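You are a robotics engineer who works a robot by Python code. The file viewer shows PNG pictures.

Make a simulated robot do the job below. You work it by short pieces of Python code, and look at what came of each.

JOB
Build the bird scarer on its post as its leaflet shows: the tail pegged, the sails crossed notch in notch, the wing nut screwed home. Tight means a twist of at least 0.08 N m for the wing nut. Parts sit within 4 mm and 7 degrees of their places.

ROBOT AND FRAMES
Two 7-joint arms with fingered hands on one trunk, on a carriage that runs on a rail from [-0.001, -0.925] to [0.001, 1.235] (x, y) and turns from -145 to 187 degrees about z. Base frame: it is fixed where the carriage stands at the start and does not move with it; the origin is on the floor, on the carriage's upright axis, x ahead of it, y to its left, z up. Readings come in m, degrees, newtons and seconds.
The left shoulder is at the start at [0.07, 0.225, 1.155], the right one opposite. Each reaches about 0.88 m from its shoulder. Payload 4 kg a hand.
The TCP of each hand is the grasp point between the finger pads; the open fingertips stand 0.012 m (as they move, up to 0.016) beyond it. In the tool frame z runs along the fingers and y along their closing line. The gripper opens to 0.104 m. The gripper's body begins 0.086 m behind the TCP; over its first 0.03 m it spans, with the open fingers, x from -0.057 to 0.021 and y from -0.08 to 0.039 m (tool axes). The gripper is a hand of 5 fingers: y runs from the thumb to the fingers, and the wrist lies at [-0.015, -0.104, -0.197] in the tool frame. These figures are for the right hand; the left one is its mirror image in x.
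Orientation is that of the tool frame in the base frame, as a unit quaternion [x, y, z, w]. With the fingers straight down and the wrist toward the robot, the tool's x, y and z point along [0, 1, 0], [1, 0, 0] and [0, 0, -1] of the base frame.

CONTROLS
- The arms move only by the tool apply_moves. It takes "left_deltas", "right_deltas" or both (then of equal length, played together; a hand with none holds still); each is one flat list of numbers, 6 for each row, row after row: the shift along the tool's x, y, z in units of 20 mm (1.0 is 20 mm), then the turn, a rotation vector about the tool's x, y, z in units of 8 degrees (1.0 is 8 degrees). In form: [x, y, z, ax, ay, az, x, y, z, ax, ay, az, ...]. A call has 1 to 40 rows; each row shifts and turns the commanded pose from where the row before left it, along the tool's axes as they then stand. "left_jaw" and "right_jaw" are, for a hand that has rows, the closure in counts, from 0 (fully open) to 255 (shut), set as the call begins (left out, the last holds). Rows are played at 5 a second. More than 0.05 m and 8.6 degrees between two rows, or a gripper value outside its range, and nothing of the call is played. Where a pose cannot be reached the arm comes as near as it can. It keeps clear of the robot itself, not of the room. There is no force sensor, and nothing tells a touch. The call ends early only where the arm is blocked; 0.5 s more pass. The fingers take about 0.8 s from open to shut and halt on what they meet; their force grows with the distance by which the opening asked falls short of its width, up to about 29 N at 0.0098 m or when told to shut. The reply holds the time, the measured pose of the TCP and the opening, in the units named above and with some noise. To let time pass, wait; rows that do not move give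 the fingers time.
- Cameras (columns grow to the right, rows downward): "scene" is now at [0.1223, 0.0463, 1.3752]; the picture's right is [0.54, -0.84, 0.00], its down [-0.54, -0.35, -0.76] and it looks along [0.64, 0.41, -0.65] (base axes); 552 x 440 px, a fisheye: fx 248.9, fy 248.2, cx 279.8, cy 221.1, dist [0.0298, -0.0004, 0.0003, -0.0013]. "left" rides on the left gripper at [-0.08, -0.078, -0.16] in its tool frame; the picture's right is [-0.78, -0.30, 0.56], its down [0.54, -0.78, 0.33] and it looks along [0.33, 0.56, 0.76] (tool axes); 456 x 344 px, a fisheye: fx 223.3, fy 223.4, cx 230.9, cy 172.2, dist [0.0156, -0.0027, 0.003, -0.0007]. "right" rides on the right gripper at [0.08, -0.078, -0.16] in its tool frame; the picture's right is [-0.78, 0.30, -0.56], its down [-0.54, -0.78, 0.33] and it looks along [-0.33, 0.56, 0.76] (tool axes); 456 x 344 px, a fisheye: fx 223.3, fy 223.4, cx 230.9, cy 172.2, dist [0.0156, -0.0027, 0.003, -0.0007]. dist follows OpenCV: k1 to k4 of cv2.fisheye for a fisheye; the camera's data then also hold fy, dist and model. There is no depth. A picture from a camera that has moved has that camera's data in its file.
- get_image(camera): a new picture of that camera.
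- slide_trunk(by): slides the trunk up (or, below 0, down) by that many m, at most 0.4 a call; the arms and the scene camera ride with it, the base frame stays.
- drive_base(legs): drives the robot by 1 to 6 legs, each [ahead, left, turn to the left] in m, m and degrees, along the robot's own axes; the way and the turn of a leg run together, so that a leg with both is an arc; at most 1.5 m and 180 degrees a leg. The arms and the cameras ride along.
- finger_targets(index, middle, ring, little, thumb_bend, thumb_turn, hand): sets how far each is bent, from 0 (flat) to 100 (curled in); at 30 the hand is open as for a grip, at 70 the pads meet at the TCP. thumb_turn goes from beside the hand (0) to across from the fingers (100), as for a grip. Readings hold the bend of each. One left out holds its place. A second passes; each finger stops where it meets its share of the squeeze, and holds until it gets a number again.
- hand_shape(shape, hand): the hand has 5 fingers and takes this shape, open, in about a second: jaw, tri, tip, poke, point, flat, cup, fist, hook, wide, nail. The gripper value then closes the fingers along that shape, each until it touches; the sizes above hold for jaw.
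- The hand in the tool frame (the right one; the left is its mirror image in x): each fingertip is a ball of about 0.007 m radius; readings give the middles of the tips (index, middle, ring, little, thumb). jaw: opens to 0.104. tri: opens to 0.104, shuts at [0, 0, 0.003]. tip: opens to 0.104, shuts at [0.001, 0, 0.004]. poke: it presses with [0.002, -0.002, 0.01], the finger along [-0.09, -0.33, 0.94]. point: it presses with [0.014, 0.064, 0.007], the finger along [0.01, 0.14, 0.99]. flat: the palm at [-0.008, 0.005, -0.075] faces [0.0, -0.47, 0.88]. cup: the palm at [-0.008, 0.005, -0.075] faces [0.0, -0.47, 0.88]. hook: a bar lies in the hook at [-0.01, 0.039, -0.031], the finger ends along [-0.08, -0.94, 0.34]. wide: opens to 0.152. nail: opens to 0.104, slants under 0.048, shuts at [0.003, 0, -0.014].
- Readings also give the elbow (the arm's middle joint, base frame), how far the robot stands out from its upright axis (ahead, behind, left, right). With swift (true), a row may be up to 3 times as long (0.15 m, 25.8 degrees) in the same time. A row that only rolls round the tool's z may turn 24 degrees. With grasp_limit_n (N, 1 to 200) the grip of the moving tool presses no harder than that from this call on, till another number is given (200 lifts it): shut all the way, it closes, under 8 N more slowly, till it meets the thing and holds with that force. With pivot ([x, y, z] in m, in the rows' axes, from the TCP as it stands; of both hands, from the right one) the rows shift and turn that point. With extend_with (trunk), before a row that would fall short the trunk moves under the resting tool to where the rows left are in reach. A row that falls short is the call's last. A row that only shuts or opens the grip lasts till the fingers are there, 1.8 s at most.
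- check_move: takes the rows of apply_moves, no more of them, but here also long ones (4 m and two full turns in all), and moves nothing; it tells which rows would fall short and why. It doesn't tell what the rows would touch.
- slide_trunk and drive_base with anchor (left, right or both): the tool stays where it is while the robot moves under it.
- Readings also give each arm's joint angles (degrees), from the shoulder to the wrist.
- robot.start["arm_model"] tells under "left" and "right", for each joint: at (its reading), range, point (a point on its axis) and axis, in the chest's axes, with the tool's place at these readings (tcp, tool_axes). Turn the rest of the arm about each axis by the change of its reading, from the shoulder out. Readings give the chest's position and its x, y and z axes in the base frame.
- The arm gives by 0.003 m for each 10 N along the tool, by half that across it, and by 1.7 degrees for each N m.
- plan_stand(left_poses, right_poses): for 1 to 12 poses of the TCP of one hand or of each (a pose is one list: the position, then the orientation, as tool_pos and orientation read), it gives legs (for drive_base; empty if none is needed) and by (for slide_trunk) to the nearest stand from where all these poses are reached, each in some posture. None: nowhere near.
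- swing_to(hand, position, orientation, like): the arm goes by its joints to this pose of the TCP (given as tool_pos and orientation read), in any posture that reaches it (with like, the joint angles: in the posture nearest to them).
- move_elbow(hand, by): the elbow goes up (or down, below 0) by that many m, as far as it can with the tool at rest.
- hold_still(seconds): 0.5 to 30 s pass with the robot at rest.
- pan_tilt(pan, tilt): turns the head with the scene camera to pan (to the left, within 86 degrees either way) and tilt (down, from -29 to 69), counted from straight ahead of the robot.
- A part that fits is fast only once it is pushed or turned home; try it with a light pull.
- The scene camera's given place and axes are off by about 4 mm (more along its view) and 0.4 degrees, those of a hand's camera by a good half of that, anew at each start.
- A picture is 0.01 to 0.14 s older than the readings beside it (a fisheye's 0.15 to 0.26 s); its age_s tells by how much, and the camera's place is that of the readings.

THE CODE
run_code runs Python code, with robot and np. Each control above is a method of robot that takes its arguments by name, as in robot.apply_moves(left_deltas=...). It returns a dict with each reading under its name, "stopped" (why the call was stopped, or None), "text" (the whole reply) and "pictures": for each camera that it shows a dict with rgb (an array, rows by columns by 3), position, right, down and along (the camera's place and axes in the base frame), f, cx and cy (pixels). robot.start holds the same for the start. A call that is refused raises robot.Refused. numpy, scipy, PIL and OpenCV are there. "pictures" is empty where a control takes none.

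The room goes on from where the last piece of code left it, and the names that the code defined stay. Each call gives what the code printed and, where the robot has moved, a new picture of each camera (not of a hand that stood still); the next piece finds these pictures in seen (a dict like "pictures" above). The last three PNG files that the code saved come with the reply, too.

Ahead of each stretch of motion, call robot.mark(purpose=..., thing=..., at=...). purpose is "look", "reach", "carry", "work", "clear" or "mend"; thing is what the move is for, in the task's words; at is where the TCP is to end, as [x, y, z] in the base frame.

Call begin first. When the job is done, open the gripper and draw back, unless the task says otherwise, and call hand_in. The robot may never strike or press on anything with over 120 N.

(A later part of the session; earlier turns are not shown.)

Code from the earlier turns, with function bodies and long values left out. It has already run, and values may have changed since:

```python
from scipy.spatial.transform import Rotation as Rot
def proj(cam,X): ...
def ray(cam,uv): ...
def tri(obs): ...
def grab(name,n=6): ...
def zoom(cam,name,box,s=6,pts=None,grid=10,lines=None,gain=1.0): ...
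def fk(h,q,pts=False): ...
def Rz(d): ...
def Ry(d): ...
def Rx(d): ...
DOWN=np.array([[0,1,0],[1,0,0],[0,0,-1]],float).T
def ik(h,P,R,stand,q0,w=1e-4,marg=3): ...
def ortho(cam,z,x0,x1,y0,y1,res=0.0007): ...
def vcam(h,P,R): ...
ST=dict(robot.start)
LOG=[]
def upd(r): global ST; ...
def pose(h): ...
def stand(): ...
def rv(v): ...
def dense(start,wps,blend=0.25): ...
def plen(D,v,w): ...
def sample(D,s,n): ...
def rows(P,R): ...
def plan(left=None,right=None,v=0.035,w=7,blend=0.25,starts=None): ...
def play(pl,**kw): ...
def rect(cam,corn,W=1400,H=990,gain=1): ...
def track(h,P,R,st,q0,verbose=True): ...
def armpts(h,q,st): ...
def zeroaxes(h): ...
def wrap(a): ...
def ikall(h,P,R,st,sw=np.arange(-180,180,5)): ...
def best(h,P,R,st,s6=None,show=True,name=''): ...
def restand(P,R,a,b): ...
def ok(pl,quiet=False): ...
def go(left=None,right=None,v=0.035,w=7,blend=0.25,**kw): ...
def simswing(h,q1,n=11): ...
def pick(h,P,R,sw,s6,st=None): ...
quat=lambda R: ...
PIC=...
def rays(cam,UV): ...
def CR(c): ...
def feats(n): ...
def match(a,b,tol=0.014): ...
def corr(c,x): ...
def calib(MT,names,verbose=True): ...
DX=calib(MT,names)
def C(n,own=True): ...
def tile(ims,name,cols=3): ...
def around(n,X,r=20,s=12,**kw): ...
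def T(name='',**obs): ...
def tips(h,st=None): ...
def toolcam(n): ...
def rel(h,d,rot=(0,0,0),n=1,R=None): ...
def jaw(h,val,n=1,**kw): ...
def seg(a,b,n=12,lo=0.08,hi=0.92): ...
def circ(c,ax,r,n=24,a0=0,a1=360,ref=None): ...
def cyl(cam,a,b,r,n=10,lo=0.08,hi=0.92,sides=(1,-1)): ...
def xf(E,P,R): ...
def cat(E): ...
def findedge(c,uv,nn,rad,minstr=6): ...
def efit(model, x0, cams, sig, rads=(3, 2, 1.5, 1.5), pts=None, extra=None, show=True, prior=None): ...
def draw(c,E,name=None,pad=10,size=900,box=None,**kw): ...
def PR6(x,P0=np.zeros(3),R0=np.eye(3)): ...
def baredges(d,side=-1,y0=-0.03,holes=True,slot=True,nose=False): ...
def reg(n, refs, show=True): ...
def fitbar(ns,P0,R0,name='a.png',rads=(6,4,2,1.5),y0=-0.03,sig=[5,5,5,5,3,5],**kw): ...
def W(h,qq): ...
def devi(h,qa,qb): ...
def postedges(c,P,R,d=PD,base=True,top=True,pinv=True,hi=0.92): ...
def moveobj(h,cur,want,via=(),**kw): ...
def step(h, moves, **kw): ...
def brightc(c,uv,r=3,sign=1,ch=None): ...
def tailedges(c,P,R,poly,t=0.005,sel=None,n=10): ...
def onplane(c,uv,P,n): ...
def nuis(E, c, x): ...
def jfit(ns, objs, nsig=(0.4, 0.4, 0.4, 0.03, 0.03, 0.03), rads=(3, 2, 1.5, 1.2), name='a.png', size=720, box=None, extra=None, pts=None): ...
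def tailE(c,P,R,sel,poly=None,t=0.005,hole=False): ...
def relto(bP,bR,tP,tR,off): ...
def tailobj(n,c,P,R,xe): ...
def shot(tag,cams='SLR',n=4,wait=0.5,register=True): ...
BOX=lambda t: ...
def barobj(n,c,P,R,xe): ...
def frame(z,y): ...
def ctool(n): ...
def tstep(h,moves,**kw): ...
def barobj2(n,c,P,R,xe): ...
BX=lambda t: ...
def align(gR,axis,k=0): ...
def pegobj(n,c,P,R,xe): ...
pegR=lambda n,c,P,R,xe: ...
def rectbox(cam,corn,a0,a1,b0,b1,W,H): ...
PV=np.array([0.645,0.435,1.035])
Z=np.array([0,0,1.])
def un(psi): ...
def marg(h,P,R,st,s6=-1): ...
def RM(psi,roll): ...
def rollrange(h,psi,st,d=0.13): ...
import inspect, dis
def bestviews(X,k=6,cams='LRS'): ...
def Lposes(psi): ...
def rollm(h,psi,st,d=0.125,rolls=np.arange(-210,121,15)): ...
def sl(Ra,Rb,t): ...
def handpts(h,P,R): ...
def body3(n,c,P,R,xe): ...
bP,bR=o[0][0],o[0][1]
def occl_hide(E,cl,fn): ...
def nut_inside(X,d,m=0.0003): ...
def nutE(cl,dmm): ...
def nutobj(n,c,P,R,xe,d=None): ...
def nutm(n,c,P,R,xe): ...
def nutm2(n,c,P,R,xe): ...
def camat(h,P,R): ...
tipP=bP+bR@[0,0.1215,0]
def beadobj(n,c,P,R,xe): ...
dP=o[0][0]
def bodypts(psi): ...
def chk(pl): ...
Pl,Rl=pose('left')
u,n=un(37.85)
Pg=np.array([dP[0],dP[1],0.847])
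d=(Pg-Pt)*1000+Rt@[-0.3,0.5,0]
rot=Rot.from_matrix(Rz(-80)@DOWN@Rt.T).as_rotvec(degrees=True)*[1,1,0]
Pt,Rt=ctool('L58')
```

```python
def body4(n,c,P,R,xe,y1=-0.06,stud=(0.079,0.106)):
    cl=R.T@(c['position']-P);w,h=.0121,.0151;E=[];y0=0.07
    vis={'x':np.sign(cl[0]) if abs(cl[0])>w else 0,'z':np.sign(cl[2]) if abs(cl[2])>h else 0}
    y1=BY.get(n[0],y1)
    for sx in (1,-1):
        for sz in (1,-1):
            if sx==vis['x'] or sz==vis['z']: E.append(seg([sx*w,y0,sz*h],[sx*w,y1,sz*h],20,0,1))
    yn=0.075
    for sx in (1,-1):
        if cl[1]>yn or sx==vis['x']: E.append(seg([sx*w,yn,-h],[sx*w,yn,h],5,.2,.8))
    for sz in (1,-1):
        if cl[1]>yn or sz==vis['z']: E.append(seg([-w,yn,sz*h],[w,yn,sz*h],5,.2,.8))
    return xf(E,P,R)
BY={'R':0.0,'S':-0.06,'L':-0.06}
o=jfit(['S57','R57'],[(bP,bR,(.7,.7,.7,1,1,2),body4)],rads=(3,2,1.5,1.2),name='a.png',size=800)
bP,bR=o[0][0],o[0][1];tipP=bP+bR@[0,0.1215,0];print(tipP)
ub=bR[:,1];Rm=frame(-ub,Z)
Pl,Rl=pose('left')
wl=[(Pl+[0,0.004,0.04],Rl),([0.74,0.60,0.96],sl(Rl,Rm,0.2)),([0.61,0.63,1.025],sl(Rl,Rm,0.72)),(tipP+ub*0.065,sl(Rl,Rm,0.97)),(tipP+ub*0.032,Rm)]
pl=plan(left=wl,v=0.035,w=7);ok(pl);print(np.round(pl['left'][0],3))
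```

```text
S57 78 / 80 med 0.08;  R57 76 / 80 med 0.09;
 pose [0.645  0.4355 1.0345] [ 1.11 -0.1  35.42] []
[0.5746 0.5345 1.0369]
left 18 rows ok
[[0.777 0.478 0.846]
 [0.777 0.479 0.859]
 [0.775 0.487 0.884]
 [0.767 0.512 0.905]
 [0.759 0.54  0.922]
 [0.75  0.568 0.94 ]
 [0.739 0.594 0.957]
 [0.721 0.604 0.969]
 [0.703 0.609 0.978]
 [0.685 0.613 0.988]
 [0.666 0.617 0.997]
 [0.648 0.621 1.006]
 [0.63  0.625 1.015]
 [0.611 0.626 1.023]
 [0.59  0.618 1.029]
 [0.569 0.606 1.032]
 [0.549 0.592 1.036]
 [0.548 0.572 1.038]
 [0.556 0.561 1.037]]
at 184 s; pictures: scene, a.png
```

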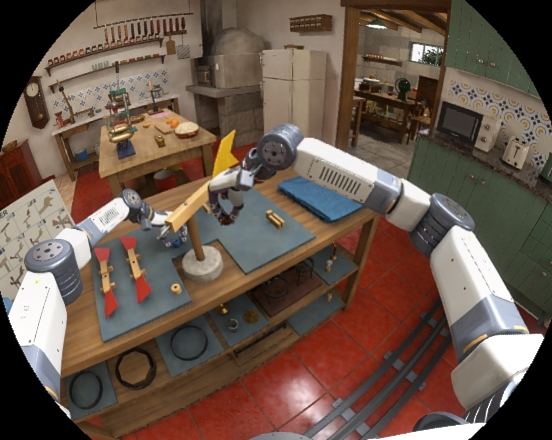

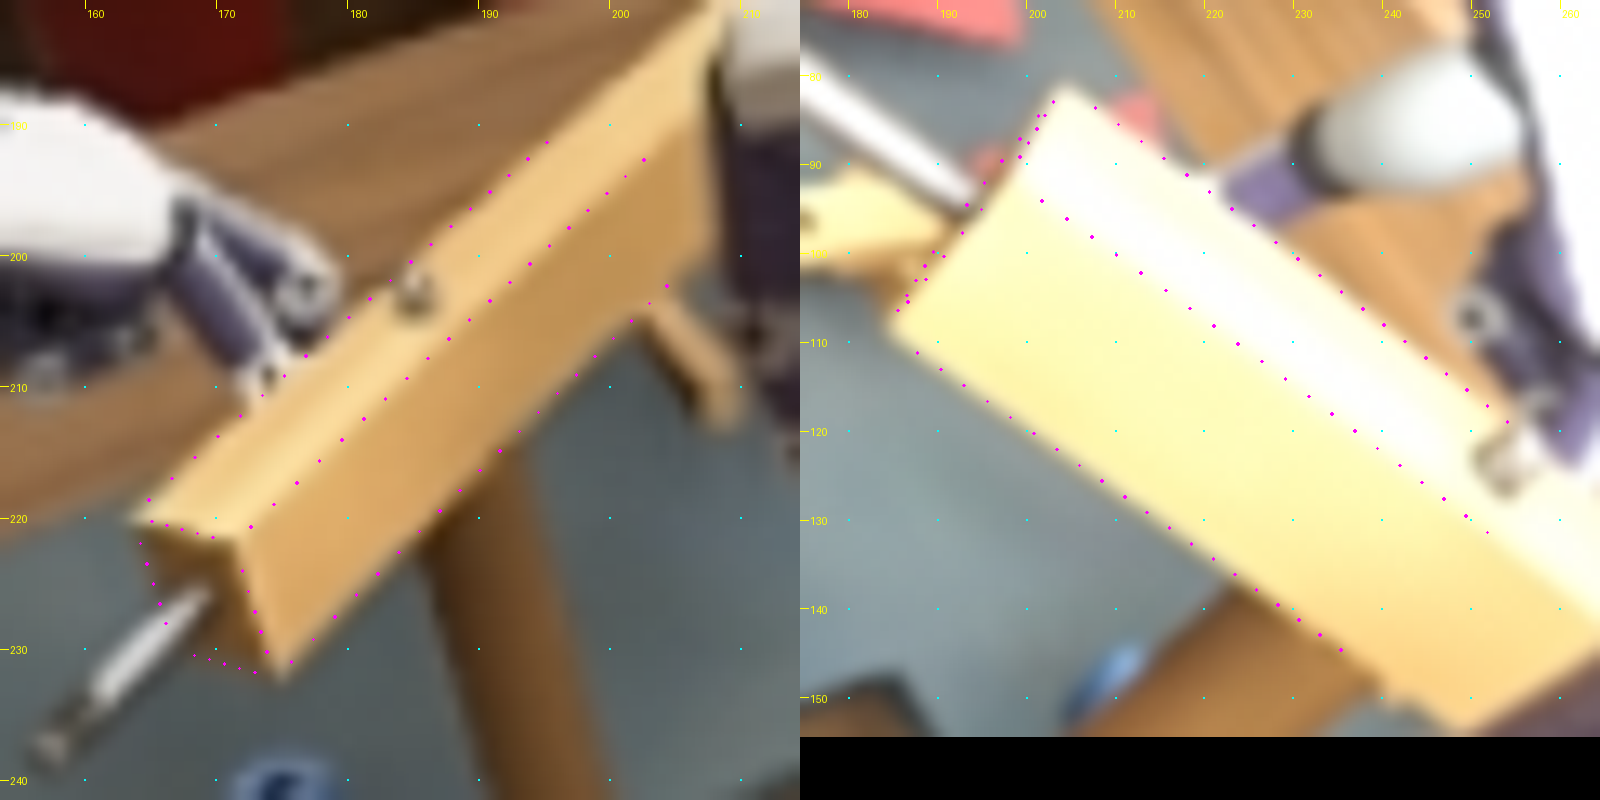

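```python
robot.mark(purpose="carry",thing="blue bead onto the stud",at=[float(x) for x in tipP-ub*0.029])
play(pl)
shot('60')
print(ST['left_fingertips'],ST['left_gripper_width'],ST['left_elbow'])
tile([around('L60',tipP,r=50,s=9),around('R60',tipP,r=50,s=9),around('S60',tipP,r=25,s=18)],'a.png',2)
```

```text
left at [0.5585 0.5576 1.0385] err mm [ 2.5 -3.   1. ] deg [ 0.2  0.3 -0.3] w 0.0223 q [  -8.   14.    8.  120.  140.  -26. -110.]
S60 1406 [-0.22  0.28 -1.42  0.07  0.   -0.06] [0.31 0.19 0.22 0.01 0.01 0.01]
L60 73 [ 1.97  0.62  0.79  0.06 -0.05 -0.11] [0.59 0.89 0.77 0.04 0.03 0.05]
R60 849 [-0.97 -1.31  1.76 -0.05  0.08 -0.04] [0.19 0.23 0.29 0.01 0.01 0.01]
[[-0.0094, 0.0179, 0.0035], [0.0094, 0.0169, 0.004], [0.0256, -0.0043, -0.0645], [0.0376, -0.005, -0.0702], [0.0002, -0.0181, 0.003]] 0.0223 [0.1874, 0.8678, 0.8273]
at 189 s; pictures: scene, left, a.png
```

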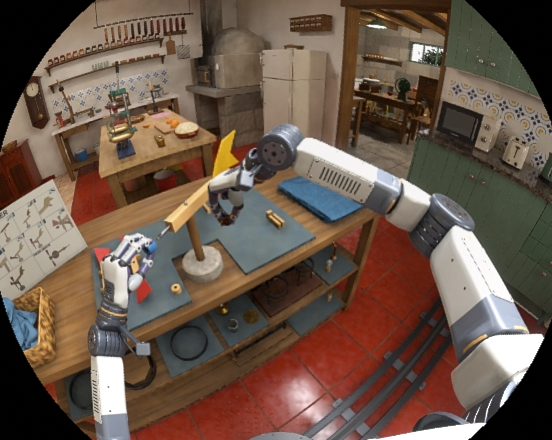

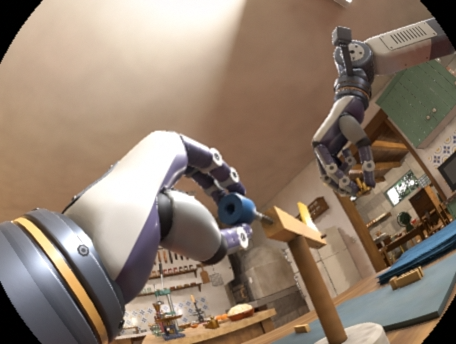

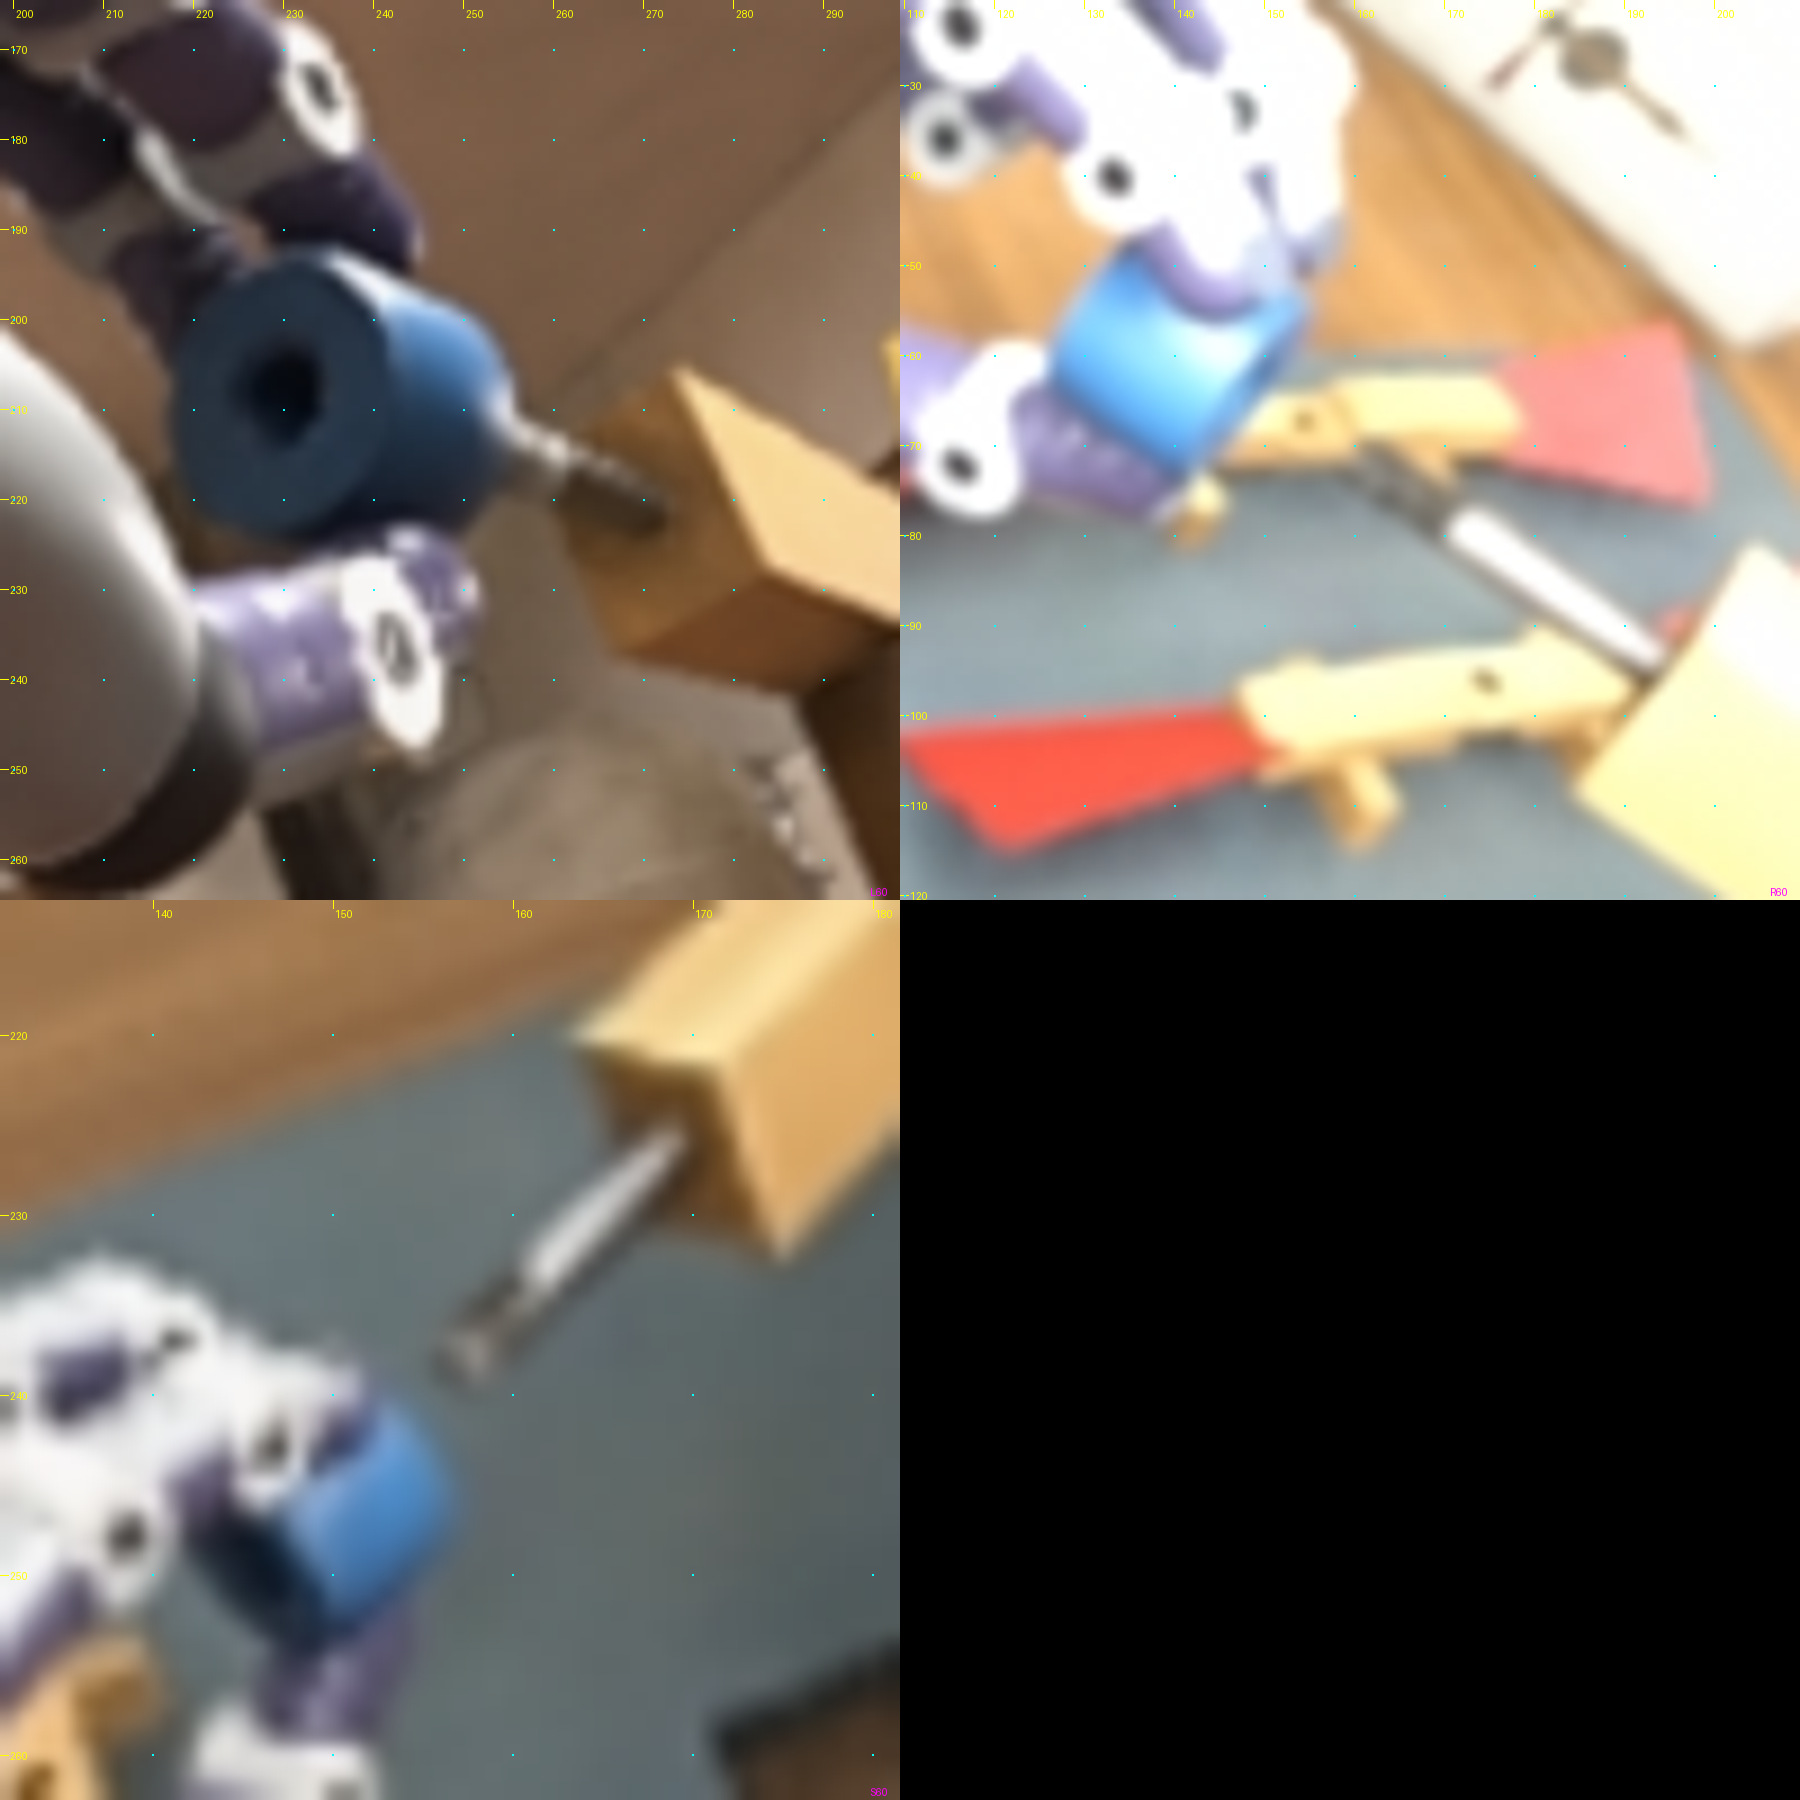

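```python
import cv2
def masked(fn,ex):
    cache={}
    def g(n,c,P,R,xe):
        E=fn(n,c,P,R,xe)
        if not E: return E
        Pp,Tt=cat(E);key=(n,len(Pp))
        if key not in cache:
            uv=proj(c,Pp);k=np.ones(len(Pp),bool)
            for s in ex.get(n,[]):
                if len(s)==3 and np.isscalar(s[0]): k&=np.linalg.norm(uv-s[:2],axis=1)>s[2]
                else: k&=np.array([cv2.pointPolygonTest(np.array(s,np.float32),(float(a),float(b)),False)<0 for a,b in uv])
            cache[key]=k
        k=cache[key];return [(Pp[k],Tt[k])] if k.any() else []
    return g
BEAD=(0.0131,0.0225,0.0044)
Pl,Rl=pose('left')
dP0=Pl+Rl@[0,0.0015,0.0175];dR0=Rl@np.diag([1,-1,-1])
BY={'R':0.0,'S':-0.06,'L':0.02}
ex={'L60':[(245,230,9),(236,228,5)],'R60':[[(134,44),(156,44),(156,53),(145,59),(136,53)]],'S60':[(146,243,4.5),(150,240,3),(142,245,3)]}
o=jfit(['L60','R60','S60'],[(bP,bR,(.7,.7,.7,1,1,1),body4),(dP0,dR0,(3,3,3,3,3,.01),masked(beadobj,ex),[1.1,-1.5,.6],[.4,1,.3])],rads=(3,2,1.5,1.2),name='a.png',size=800)
def offs(b,P,R):
    a=b[1].T@R[:,2];p=b[1].T@(P-b[0]);print('part in body frame mm',np.round(p*1000,2),'axis lean deg (x,z)',np.round(np.degrees([a[0],a[2]]),2));return p,a
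offs(o[0],*o[1][:2]);print(Rl.T@(o[1][0]-ctool('L60')[0])*1000,ctool('L60')[0]-Pl)
```

```text
L60 132 / 145 med 0.27;  R60 103 / 127 med 0.18;  S60 103 / 125 med 0.1;
 pose [0.6451 0.4353 1.0347] [ 1.47 -0.36 35.99] []
 pose [0.5685 0.5445 1.0384] [-87.28   0.52  35.24] [ 1.8 -3.4  0.4]
part in body frame mm [  2.25 133.41   0.34] axis lean deg (x,z) [0.8  1.24]
[ 0.8228  2.9574 14.6633] [ 0.0006 -0.0018 -0.0029]
at 189 s; pictures: a.png
```

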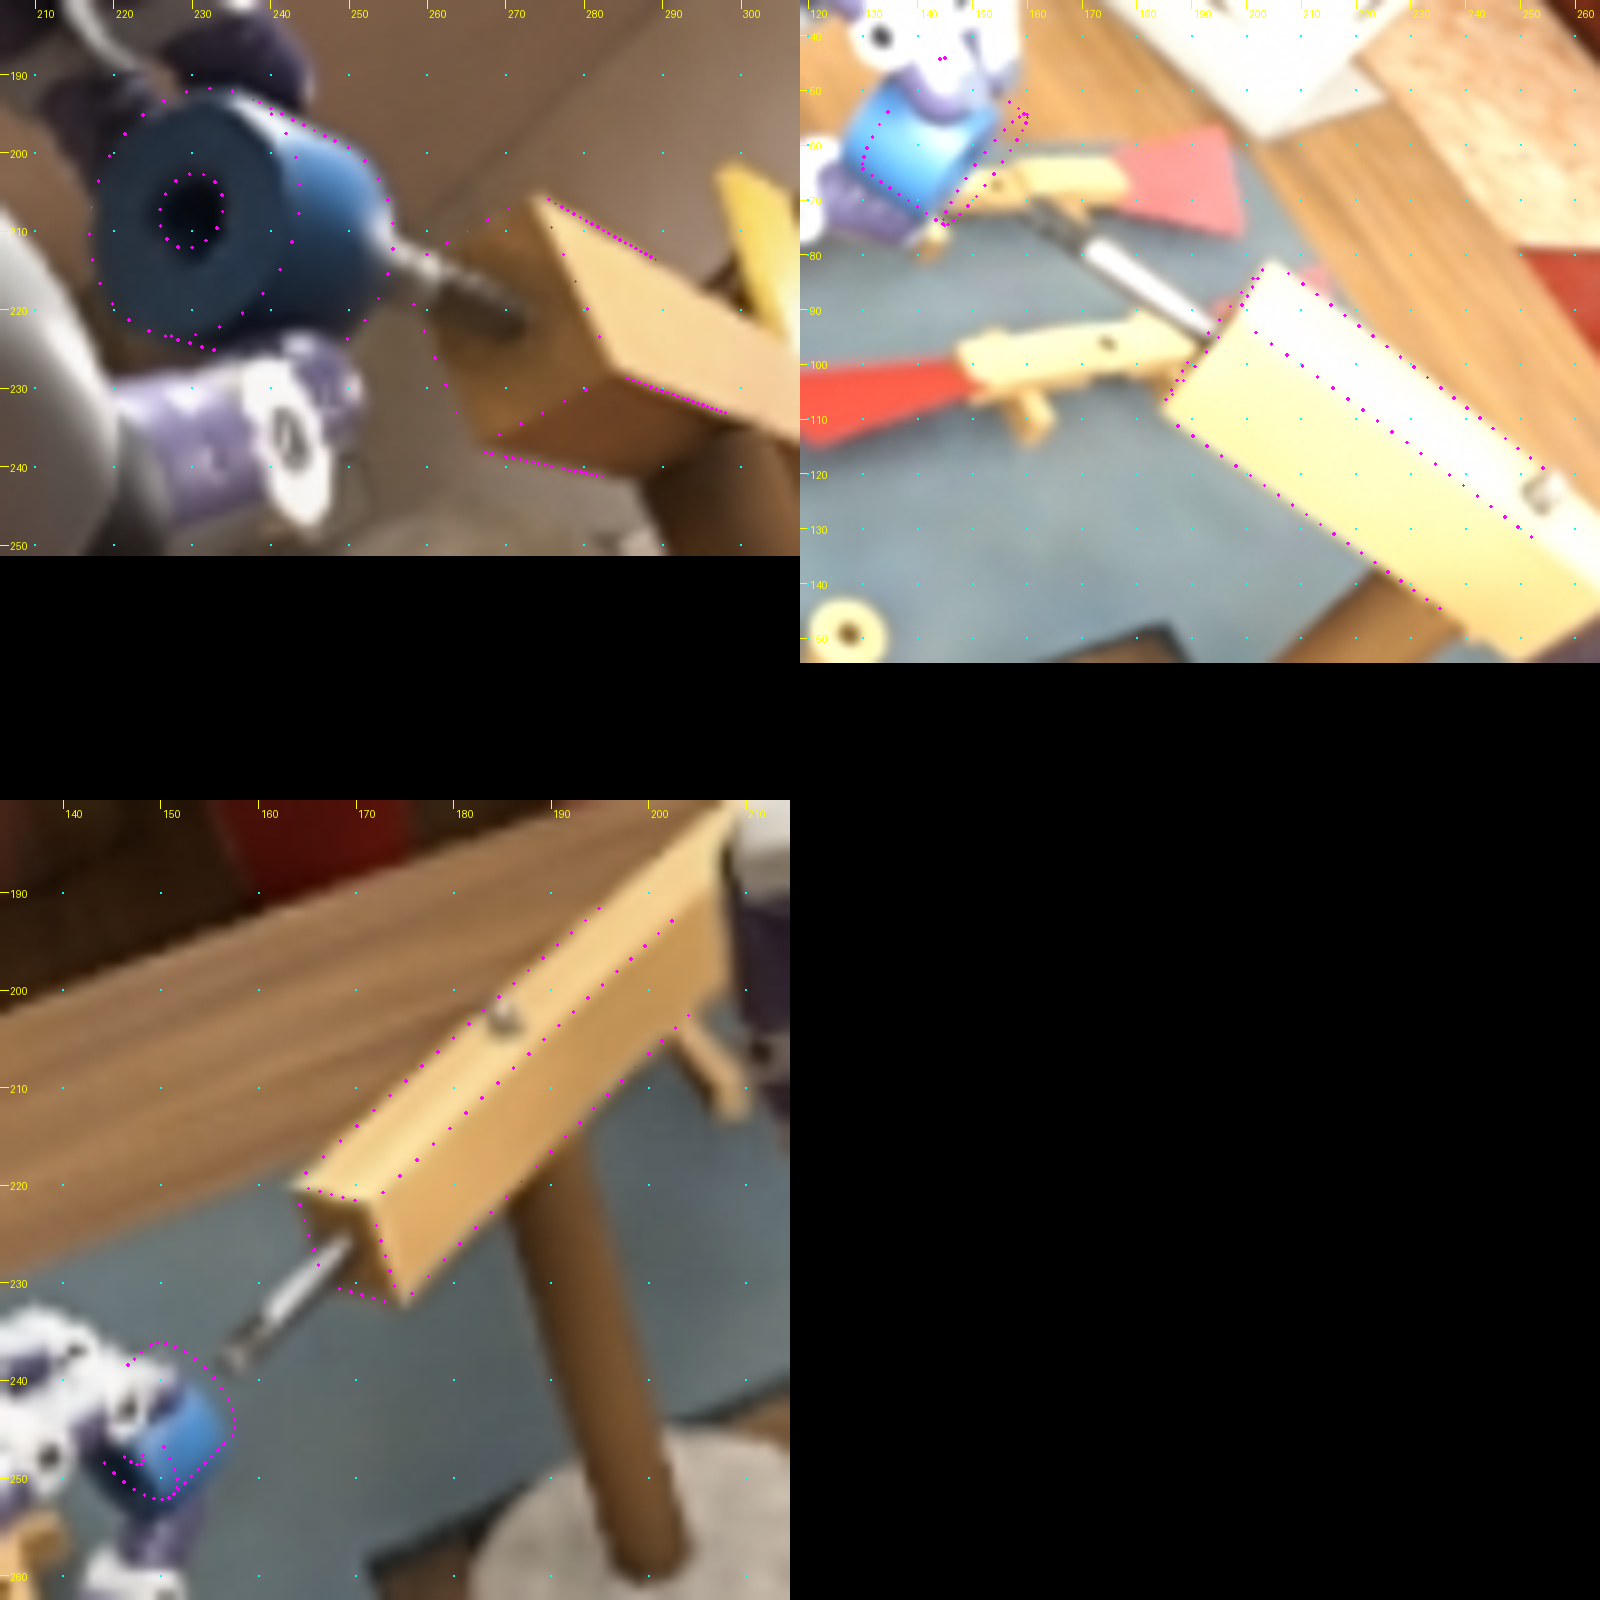

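```python
Pt,Rt=ctool('L60')
X=T('bead base',R60=(148,63),L60=(242.2,209.8))
dP0=X;dR0=Rt@np.diag([1,-1,-1])
ex={'L60':[(245,230,9),(236,228,5)],'R60':[[(134,40),(156,40),(156,52),(145,59),(136,53)]],'S60':[(146,243,4.5),(150,240,3),(142,245,3)]}
o=jfit(['L60','R60','S60'],[(bP,bR,(.7,.7,.7,1,1,1),body4),(dP0,dR0,(2,2,2,2,2,.01),masked(beadobj,ex),[1.1,-1.5,.6],[.3,.5,.3])],rads=(2,1.5,1.2,1.2),name='a.png',size=800,box={'L60':(210,185,295,250),'R60':(120,40,215,115),'S60':(135,212,185,260)})
offs(o[0],*o[1][:2]);print(Rt.T@(o[1][0]-Pt)*1000,Pt-Pl)
```

```text
bead base [0.5635 0.5466 1.0387] [[-0.0, 0.3], [-0.2, -0.1]]
  L60 118 / 147 med 0.3;  R60 119 / 126 med 0.18;  S60 114 / 128 med 0.08;
 pose [0.6451 0.4354 1.0345] [ 1.45 -0.37 35.97] []
 pose [0.5646 0.547  1.0381] [-87.33   0.09  35.22] [ 0.5 -1.7  0.7]
part in body frame mm [  0.4  137.65   0.08] axis lean deg (x,z) [0.77 1.22]
[-0.8848  2.5032 10.3682] [ 0.0006 -0.0018 -0.0029]
at 189 s; pictures: a.png
```

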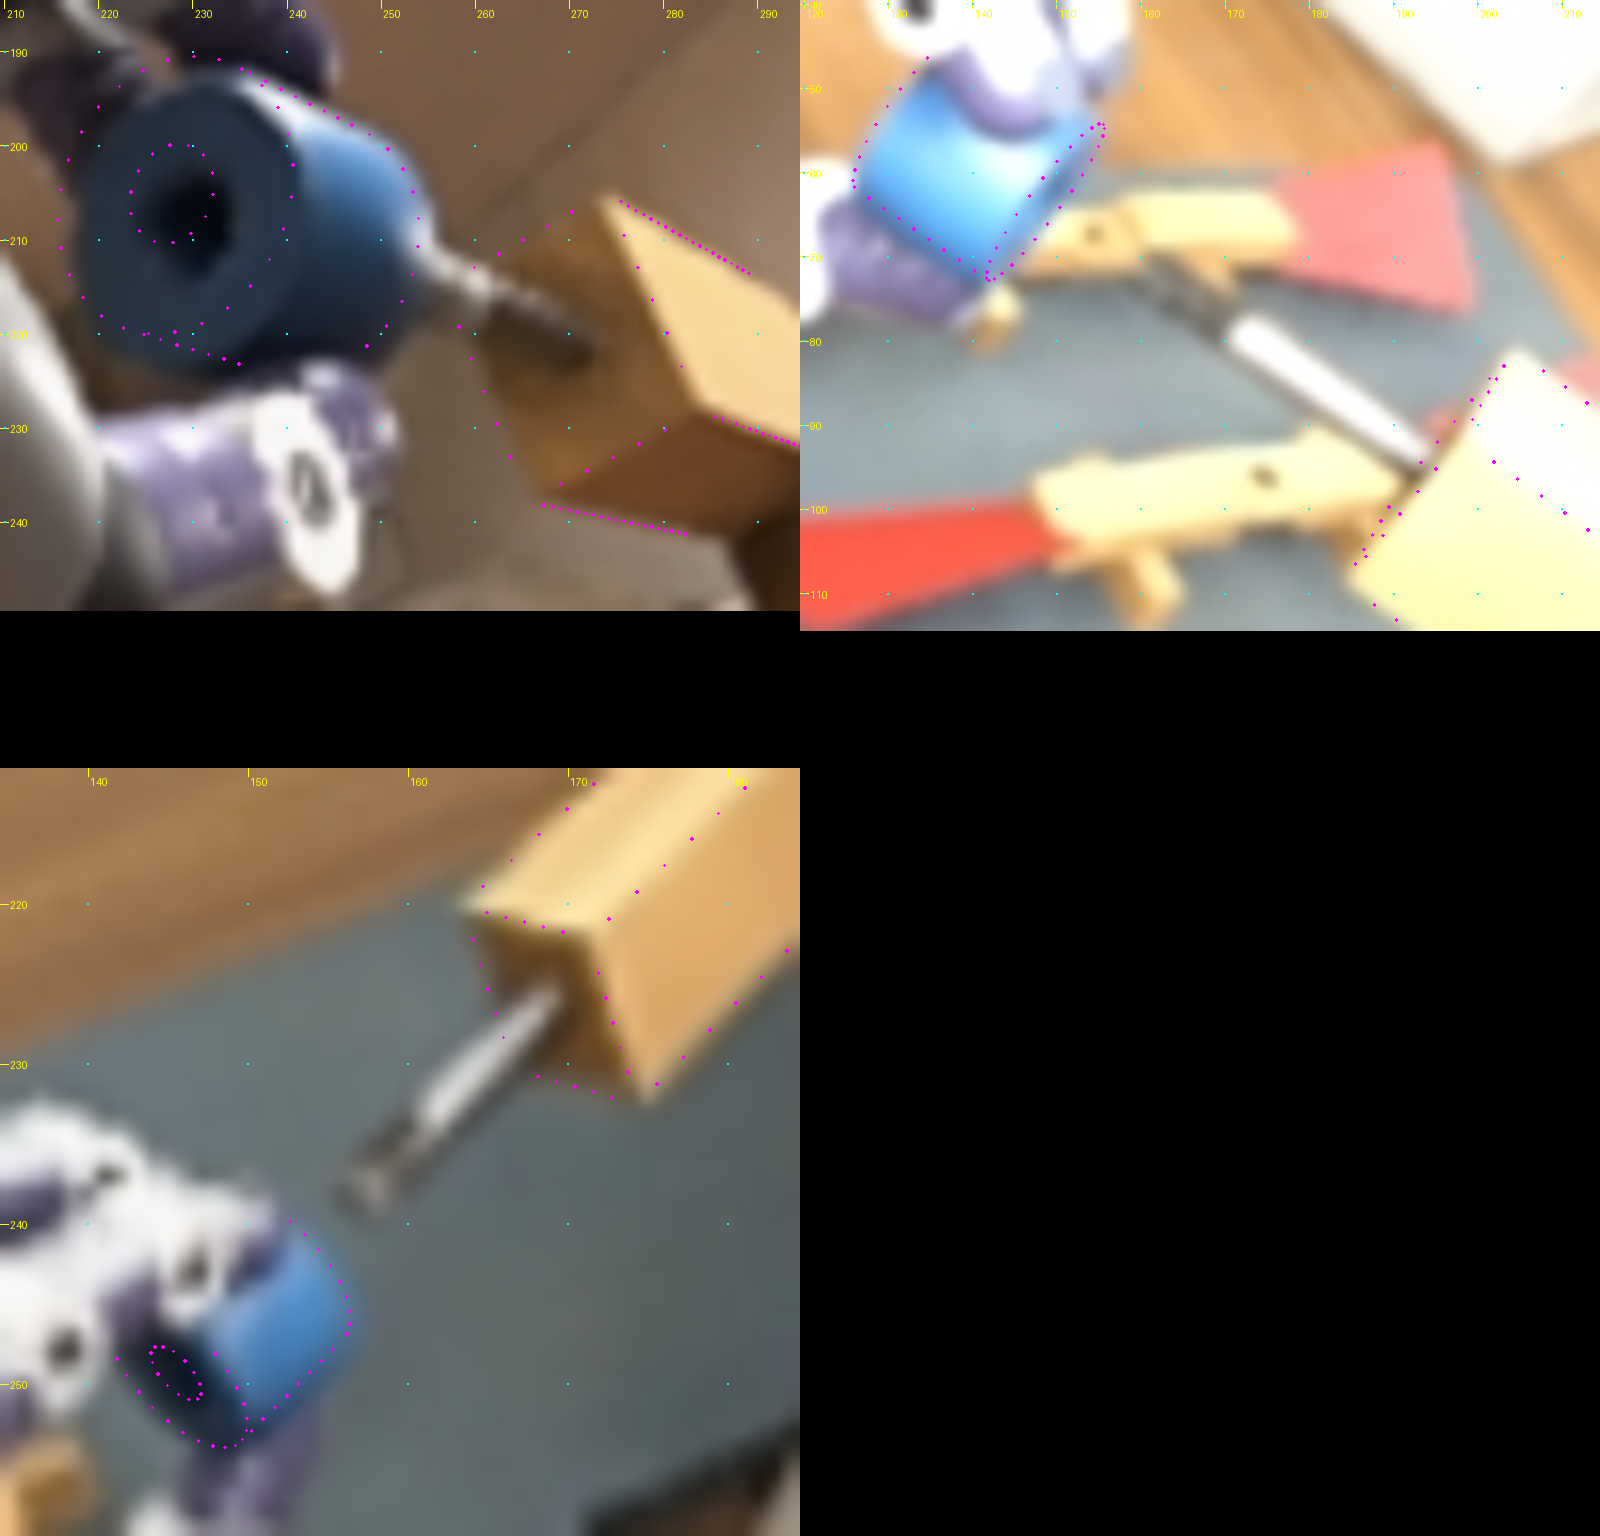

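```python
src=inspect.getsource(jfit).replace("sg+=list(nsig)*len(ns)","sg+=[v for n in ns for v in NS.get(n[0],nsig)]").replace("    out=[]\n    for o,(a,b) in zip(objs,sl):","    print(' nuis',{n:np.round(x[k0+6*i:k0+6*i+6],1).tolist() for i,n in enumerate(ns)});global NU;NU={n:x[k0+6*i:k0+6*i+6] for i,n in enumerate(ns)}\n    out=[]\n    for o,(a,b) in zip(objs,sl):")
open('jfit_src.py','w').write(src);exec(compile(src,'jfit_src.py','exec'))
NS={'L':(3,3,3,.15,.15,.15)}
BY={'R':0.0,'S':-0.06,'L':-0.10}
ex2=dict(ex);bex={'L60':[[(283,239),(300,228),(312,240),(300,270)]]}
o=jfit(['L60','R60','S60'],[(bP,bR,(.7,.7,.7,1,1,1),masked(body4,bex)),(o[1][0],o[1][1],(2,2,2,2,2,.01),masked(beadobj,ex),[1.1,-1.5,.6],[.3,.5,.3])],rads=(2,1.5,1.2,1.2),name='a.png',size=800,box={'L60':(210,185,335,260),'R60':(120,40,215,115),'S60':(135,212,185,260)},pts=[('L60',1,[0,0,0.0225],(229.3,207.8))])
offs(o[0],*o[1][:2])
```

```text
  L60 112 / 123 med 0.3;  R60 117 / 126 med 0.18;  S60 113 / 128 med 0.08;[('L60', [0.0, -0.2])]
 nuis {'L60': [4.8, -5.9, 0.5, -0.1, -0.0, 0.2], 'R60': [0.0, -0.3, 0.1, 0.0, -0.0, -0.0], 'S60': [-0.1, 0.5, -0.1, 0.0, 0.0, 0.0]}
 pose [0.645  0.4359 1.0345] [ 1.81 -0.58 36.36] []
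 pose [0.5655 0.5479 1.0382] [-88.62   0.29  35.22] [ 1.5 -1.9  0.5]
part in body frame mm [  2.44 137.44  -0.62] axis lean deg (x,z) [ 1.16 -0.44]
at 189 s; pictures: a.png
```

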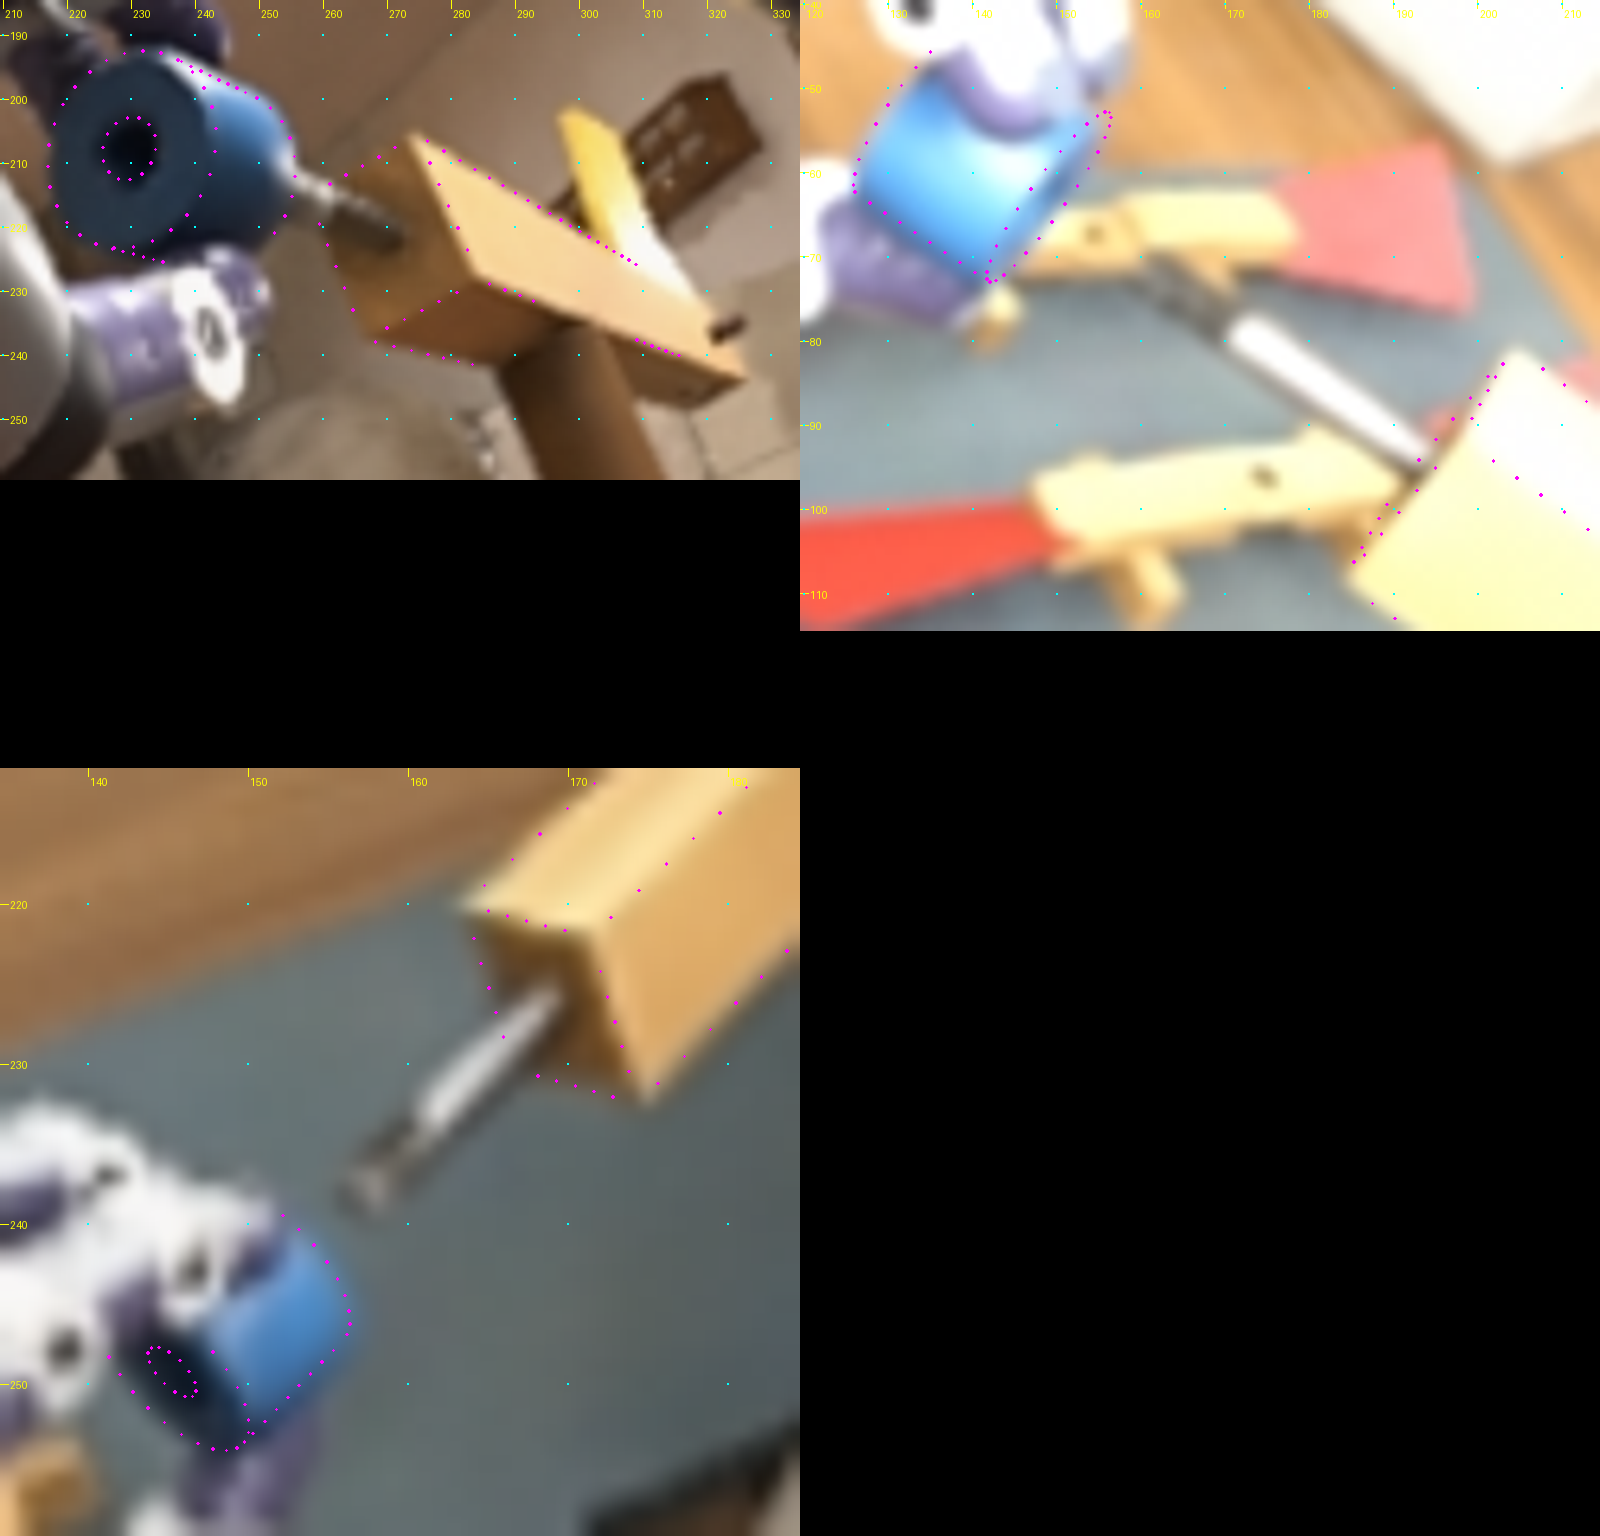

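```python
for r in LOG[-3:]: print(r['t'],r['left_tool_pos'],r['left_joint angles'],r['chest position'],r['robot x, y, heading'],r['right_tool_pos'])
print('cmd',pl['left'][0][-1])
shot('61',wait=0)
for k in ('L60','L61'):
    c=PIC[k];print(k,c['position'],c.get('age_s'),ctool(k)[0],DX.get(k))
q=np.array(ST['left_joint angles']);P,R=fk('left',q);print('fk',np.array(ST['chest axes']).T@P+ST['chest position'])
for k in 'LRS':
    a,b=[PIC[k+t]['rgb'].astype(np.float32).mean(2) for t in ('60','61')]
    u_,v_=np.round(proj(C(k+'60'),o[1][0] if k!='L' else bP)[0]).astype(int);r_=25
    print(k,cv2.phaseCorrelate(a[v_-r_:v_+r_,u_-r_:u_+r_].copy(),b[v_-r_:v_+r_,u_-r_:u_+r_].copy()))
```

```text
183.8 [0.7766, 0.4777, 0.8457] [83.0, 24.7, -102.4, 31.3, 132.0, -53.7, -60.1] [0.0002, 0.6159, 1.157] [0.0036, 0.6167, -28.3] [0.5493, 0.3713, 1.04]
188.5 [0.5585, 0.5576, 1.0385] [-7.8, 14.2, 8.4, 120.4, 140.0, -25.7, -110.1] [0.0003, 0.616, 1.1574] [0.0035, 0.6167, -28.3] [0.5494, 0.3713, 1.0398]
189.0 [0.5587, 0.5578, 1.0387] [-7.7, 14.1, 8.4, 120.3, 140.0, -25.8, -110.1] [0.0002, 0.6159, 1.1574] [0.0036, 0.6167, -28.3] [0.5493, 0.3713, 1.0399]
cmd [0.556  0.5606 1.0375]
S61 1405 [-0.32  0.34 -1.27  0.07  0.   -0.06] [0.34 0.2  0.23 0.01 0.02 0.01]
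L61 47 [ 1.44 -0.04  0.16  0.03  0.   -0.07] [0.67 0.95 0.86 0.05 0.03 0.05]
R61 955 [-1.09 -1.68  1.54 -0.06  0.08 -0.04] [0.17 0.22 0.26 0.01 0.01 0.01]
L60 [0.4001 0.644  0.9626] 0.214 [0.5593 0.556  1.0358] [ 1.9652  0.6216  0.7864  0.0598 -0.0467 -0.1054]
L61 [0.4001 0.644  0.9626] 0.214 [0.5586 0.5566 1.0361] [ 1.4379 -0.0436  0.1561  0.0348  0.0035 -0.0748]
fk [0.558  0.559  1.0389]
L ((-0.012539948518760724, 0.018662799375309902), 1.0016142518997193)
R ((0.04906929013385053, -0.0013554447139227932), 0.9941061885833741)
S ((0.011330574625802114, -0.010553716904212251), 0.9975480897426605)
at 189 s; pictures: none, as the robot has not moved
```

```python
def darkc(n,uv,r=3):
    g=PIC[n]['rgb'].mean(2);u,v=uv
    for _ in range(4):
        U,V=np.meshgrid(np.arange(int(round(u))-r-1,int(round(u))+r+2),np.arange(int(round(v))-r-1,int(round(v))+r+2));p=g[V,U];m=np.hypot(U-u,V-v)<=r
        w=np.clip(np.percentile(p[m],65)-p,0,None)*m;u,v=(w*U).sum()/w.sum(),(w*V).sum()/w.sum()
    return np.array([u,v])
a=dict(R60=darkc('R60',(133.5,40.3)),S60=darkc('S60',(146.7,243),2),L60=darkc('L60',(234,174.5),3));print(a)
X1=T('index DIP, R+S',R60=a['R60'],S60=a['S60']);print('in L60',proj(C('L60'),X1),a['L60'])
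b=dict(R60=darkc('R60',(116.5,72.3)),L60=np.array([242.5,236.5]));print(b)
Pt,Rt=ctool('L60')
X2=T('index DIP R+L',R60=a['R60'],L60=a['L60']);print(Rt.T@(X2-Pt)*1000,Rt.T@(X1-Pt)*1000)
X3=T('thumb R+L',**b);print(Rt.T@(X3-Pt)*1000)
tile([zoom(C('S60'),None,(120,225,170,275),16),zoom(C('R60'),None,(90,10,170,90),10),zoom(C('L60'),None,(300,270,456,344),5,pts=circ([0.6453,0.4351,0.852],Z,0.056,24)[0]),zoom(C('L60'),None,(300,110,400,210),8,pts=tips('right'))],'a.png',2)
```

```text
{'R60': array([133.4235,  40.2839]), 'S60': array([146.5356, 243.152 ]), 'L60': array([234.1265, 174.2473])}
index DIP, R+S [0.5411 0.5584 1.061 ] [[-0.1, 0.1], [-0.1, -0.1]]
in L60 [[230.4854 175.6835]] [234.1265 174.2473]
{'R60': array([116.2064,  72.3896]), 'L60': array([242.5, 236.5])}
index DIP R+L [0.5399 0.5556 1.062 ] [[0.1, 0.9], [-0.6, -0.5]]
[-16.2197  25.7951 -11.4559] [-13.6025  24.8456 -12.9945]
thumb R+L [0.5419 0.5673 1.0071] [[-0.0, 0.6], [-0.3, -0.2]]
[ -7.6464 -29.2335 -18.6099]
at 189 s; pictures: a.png
```

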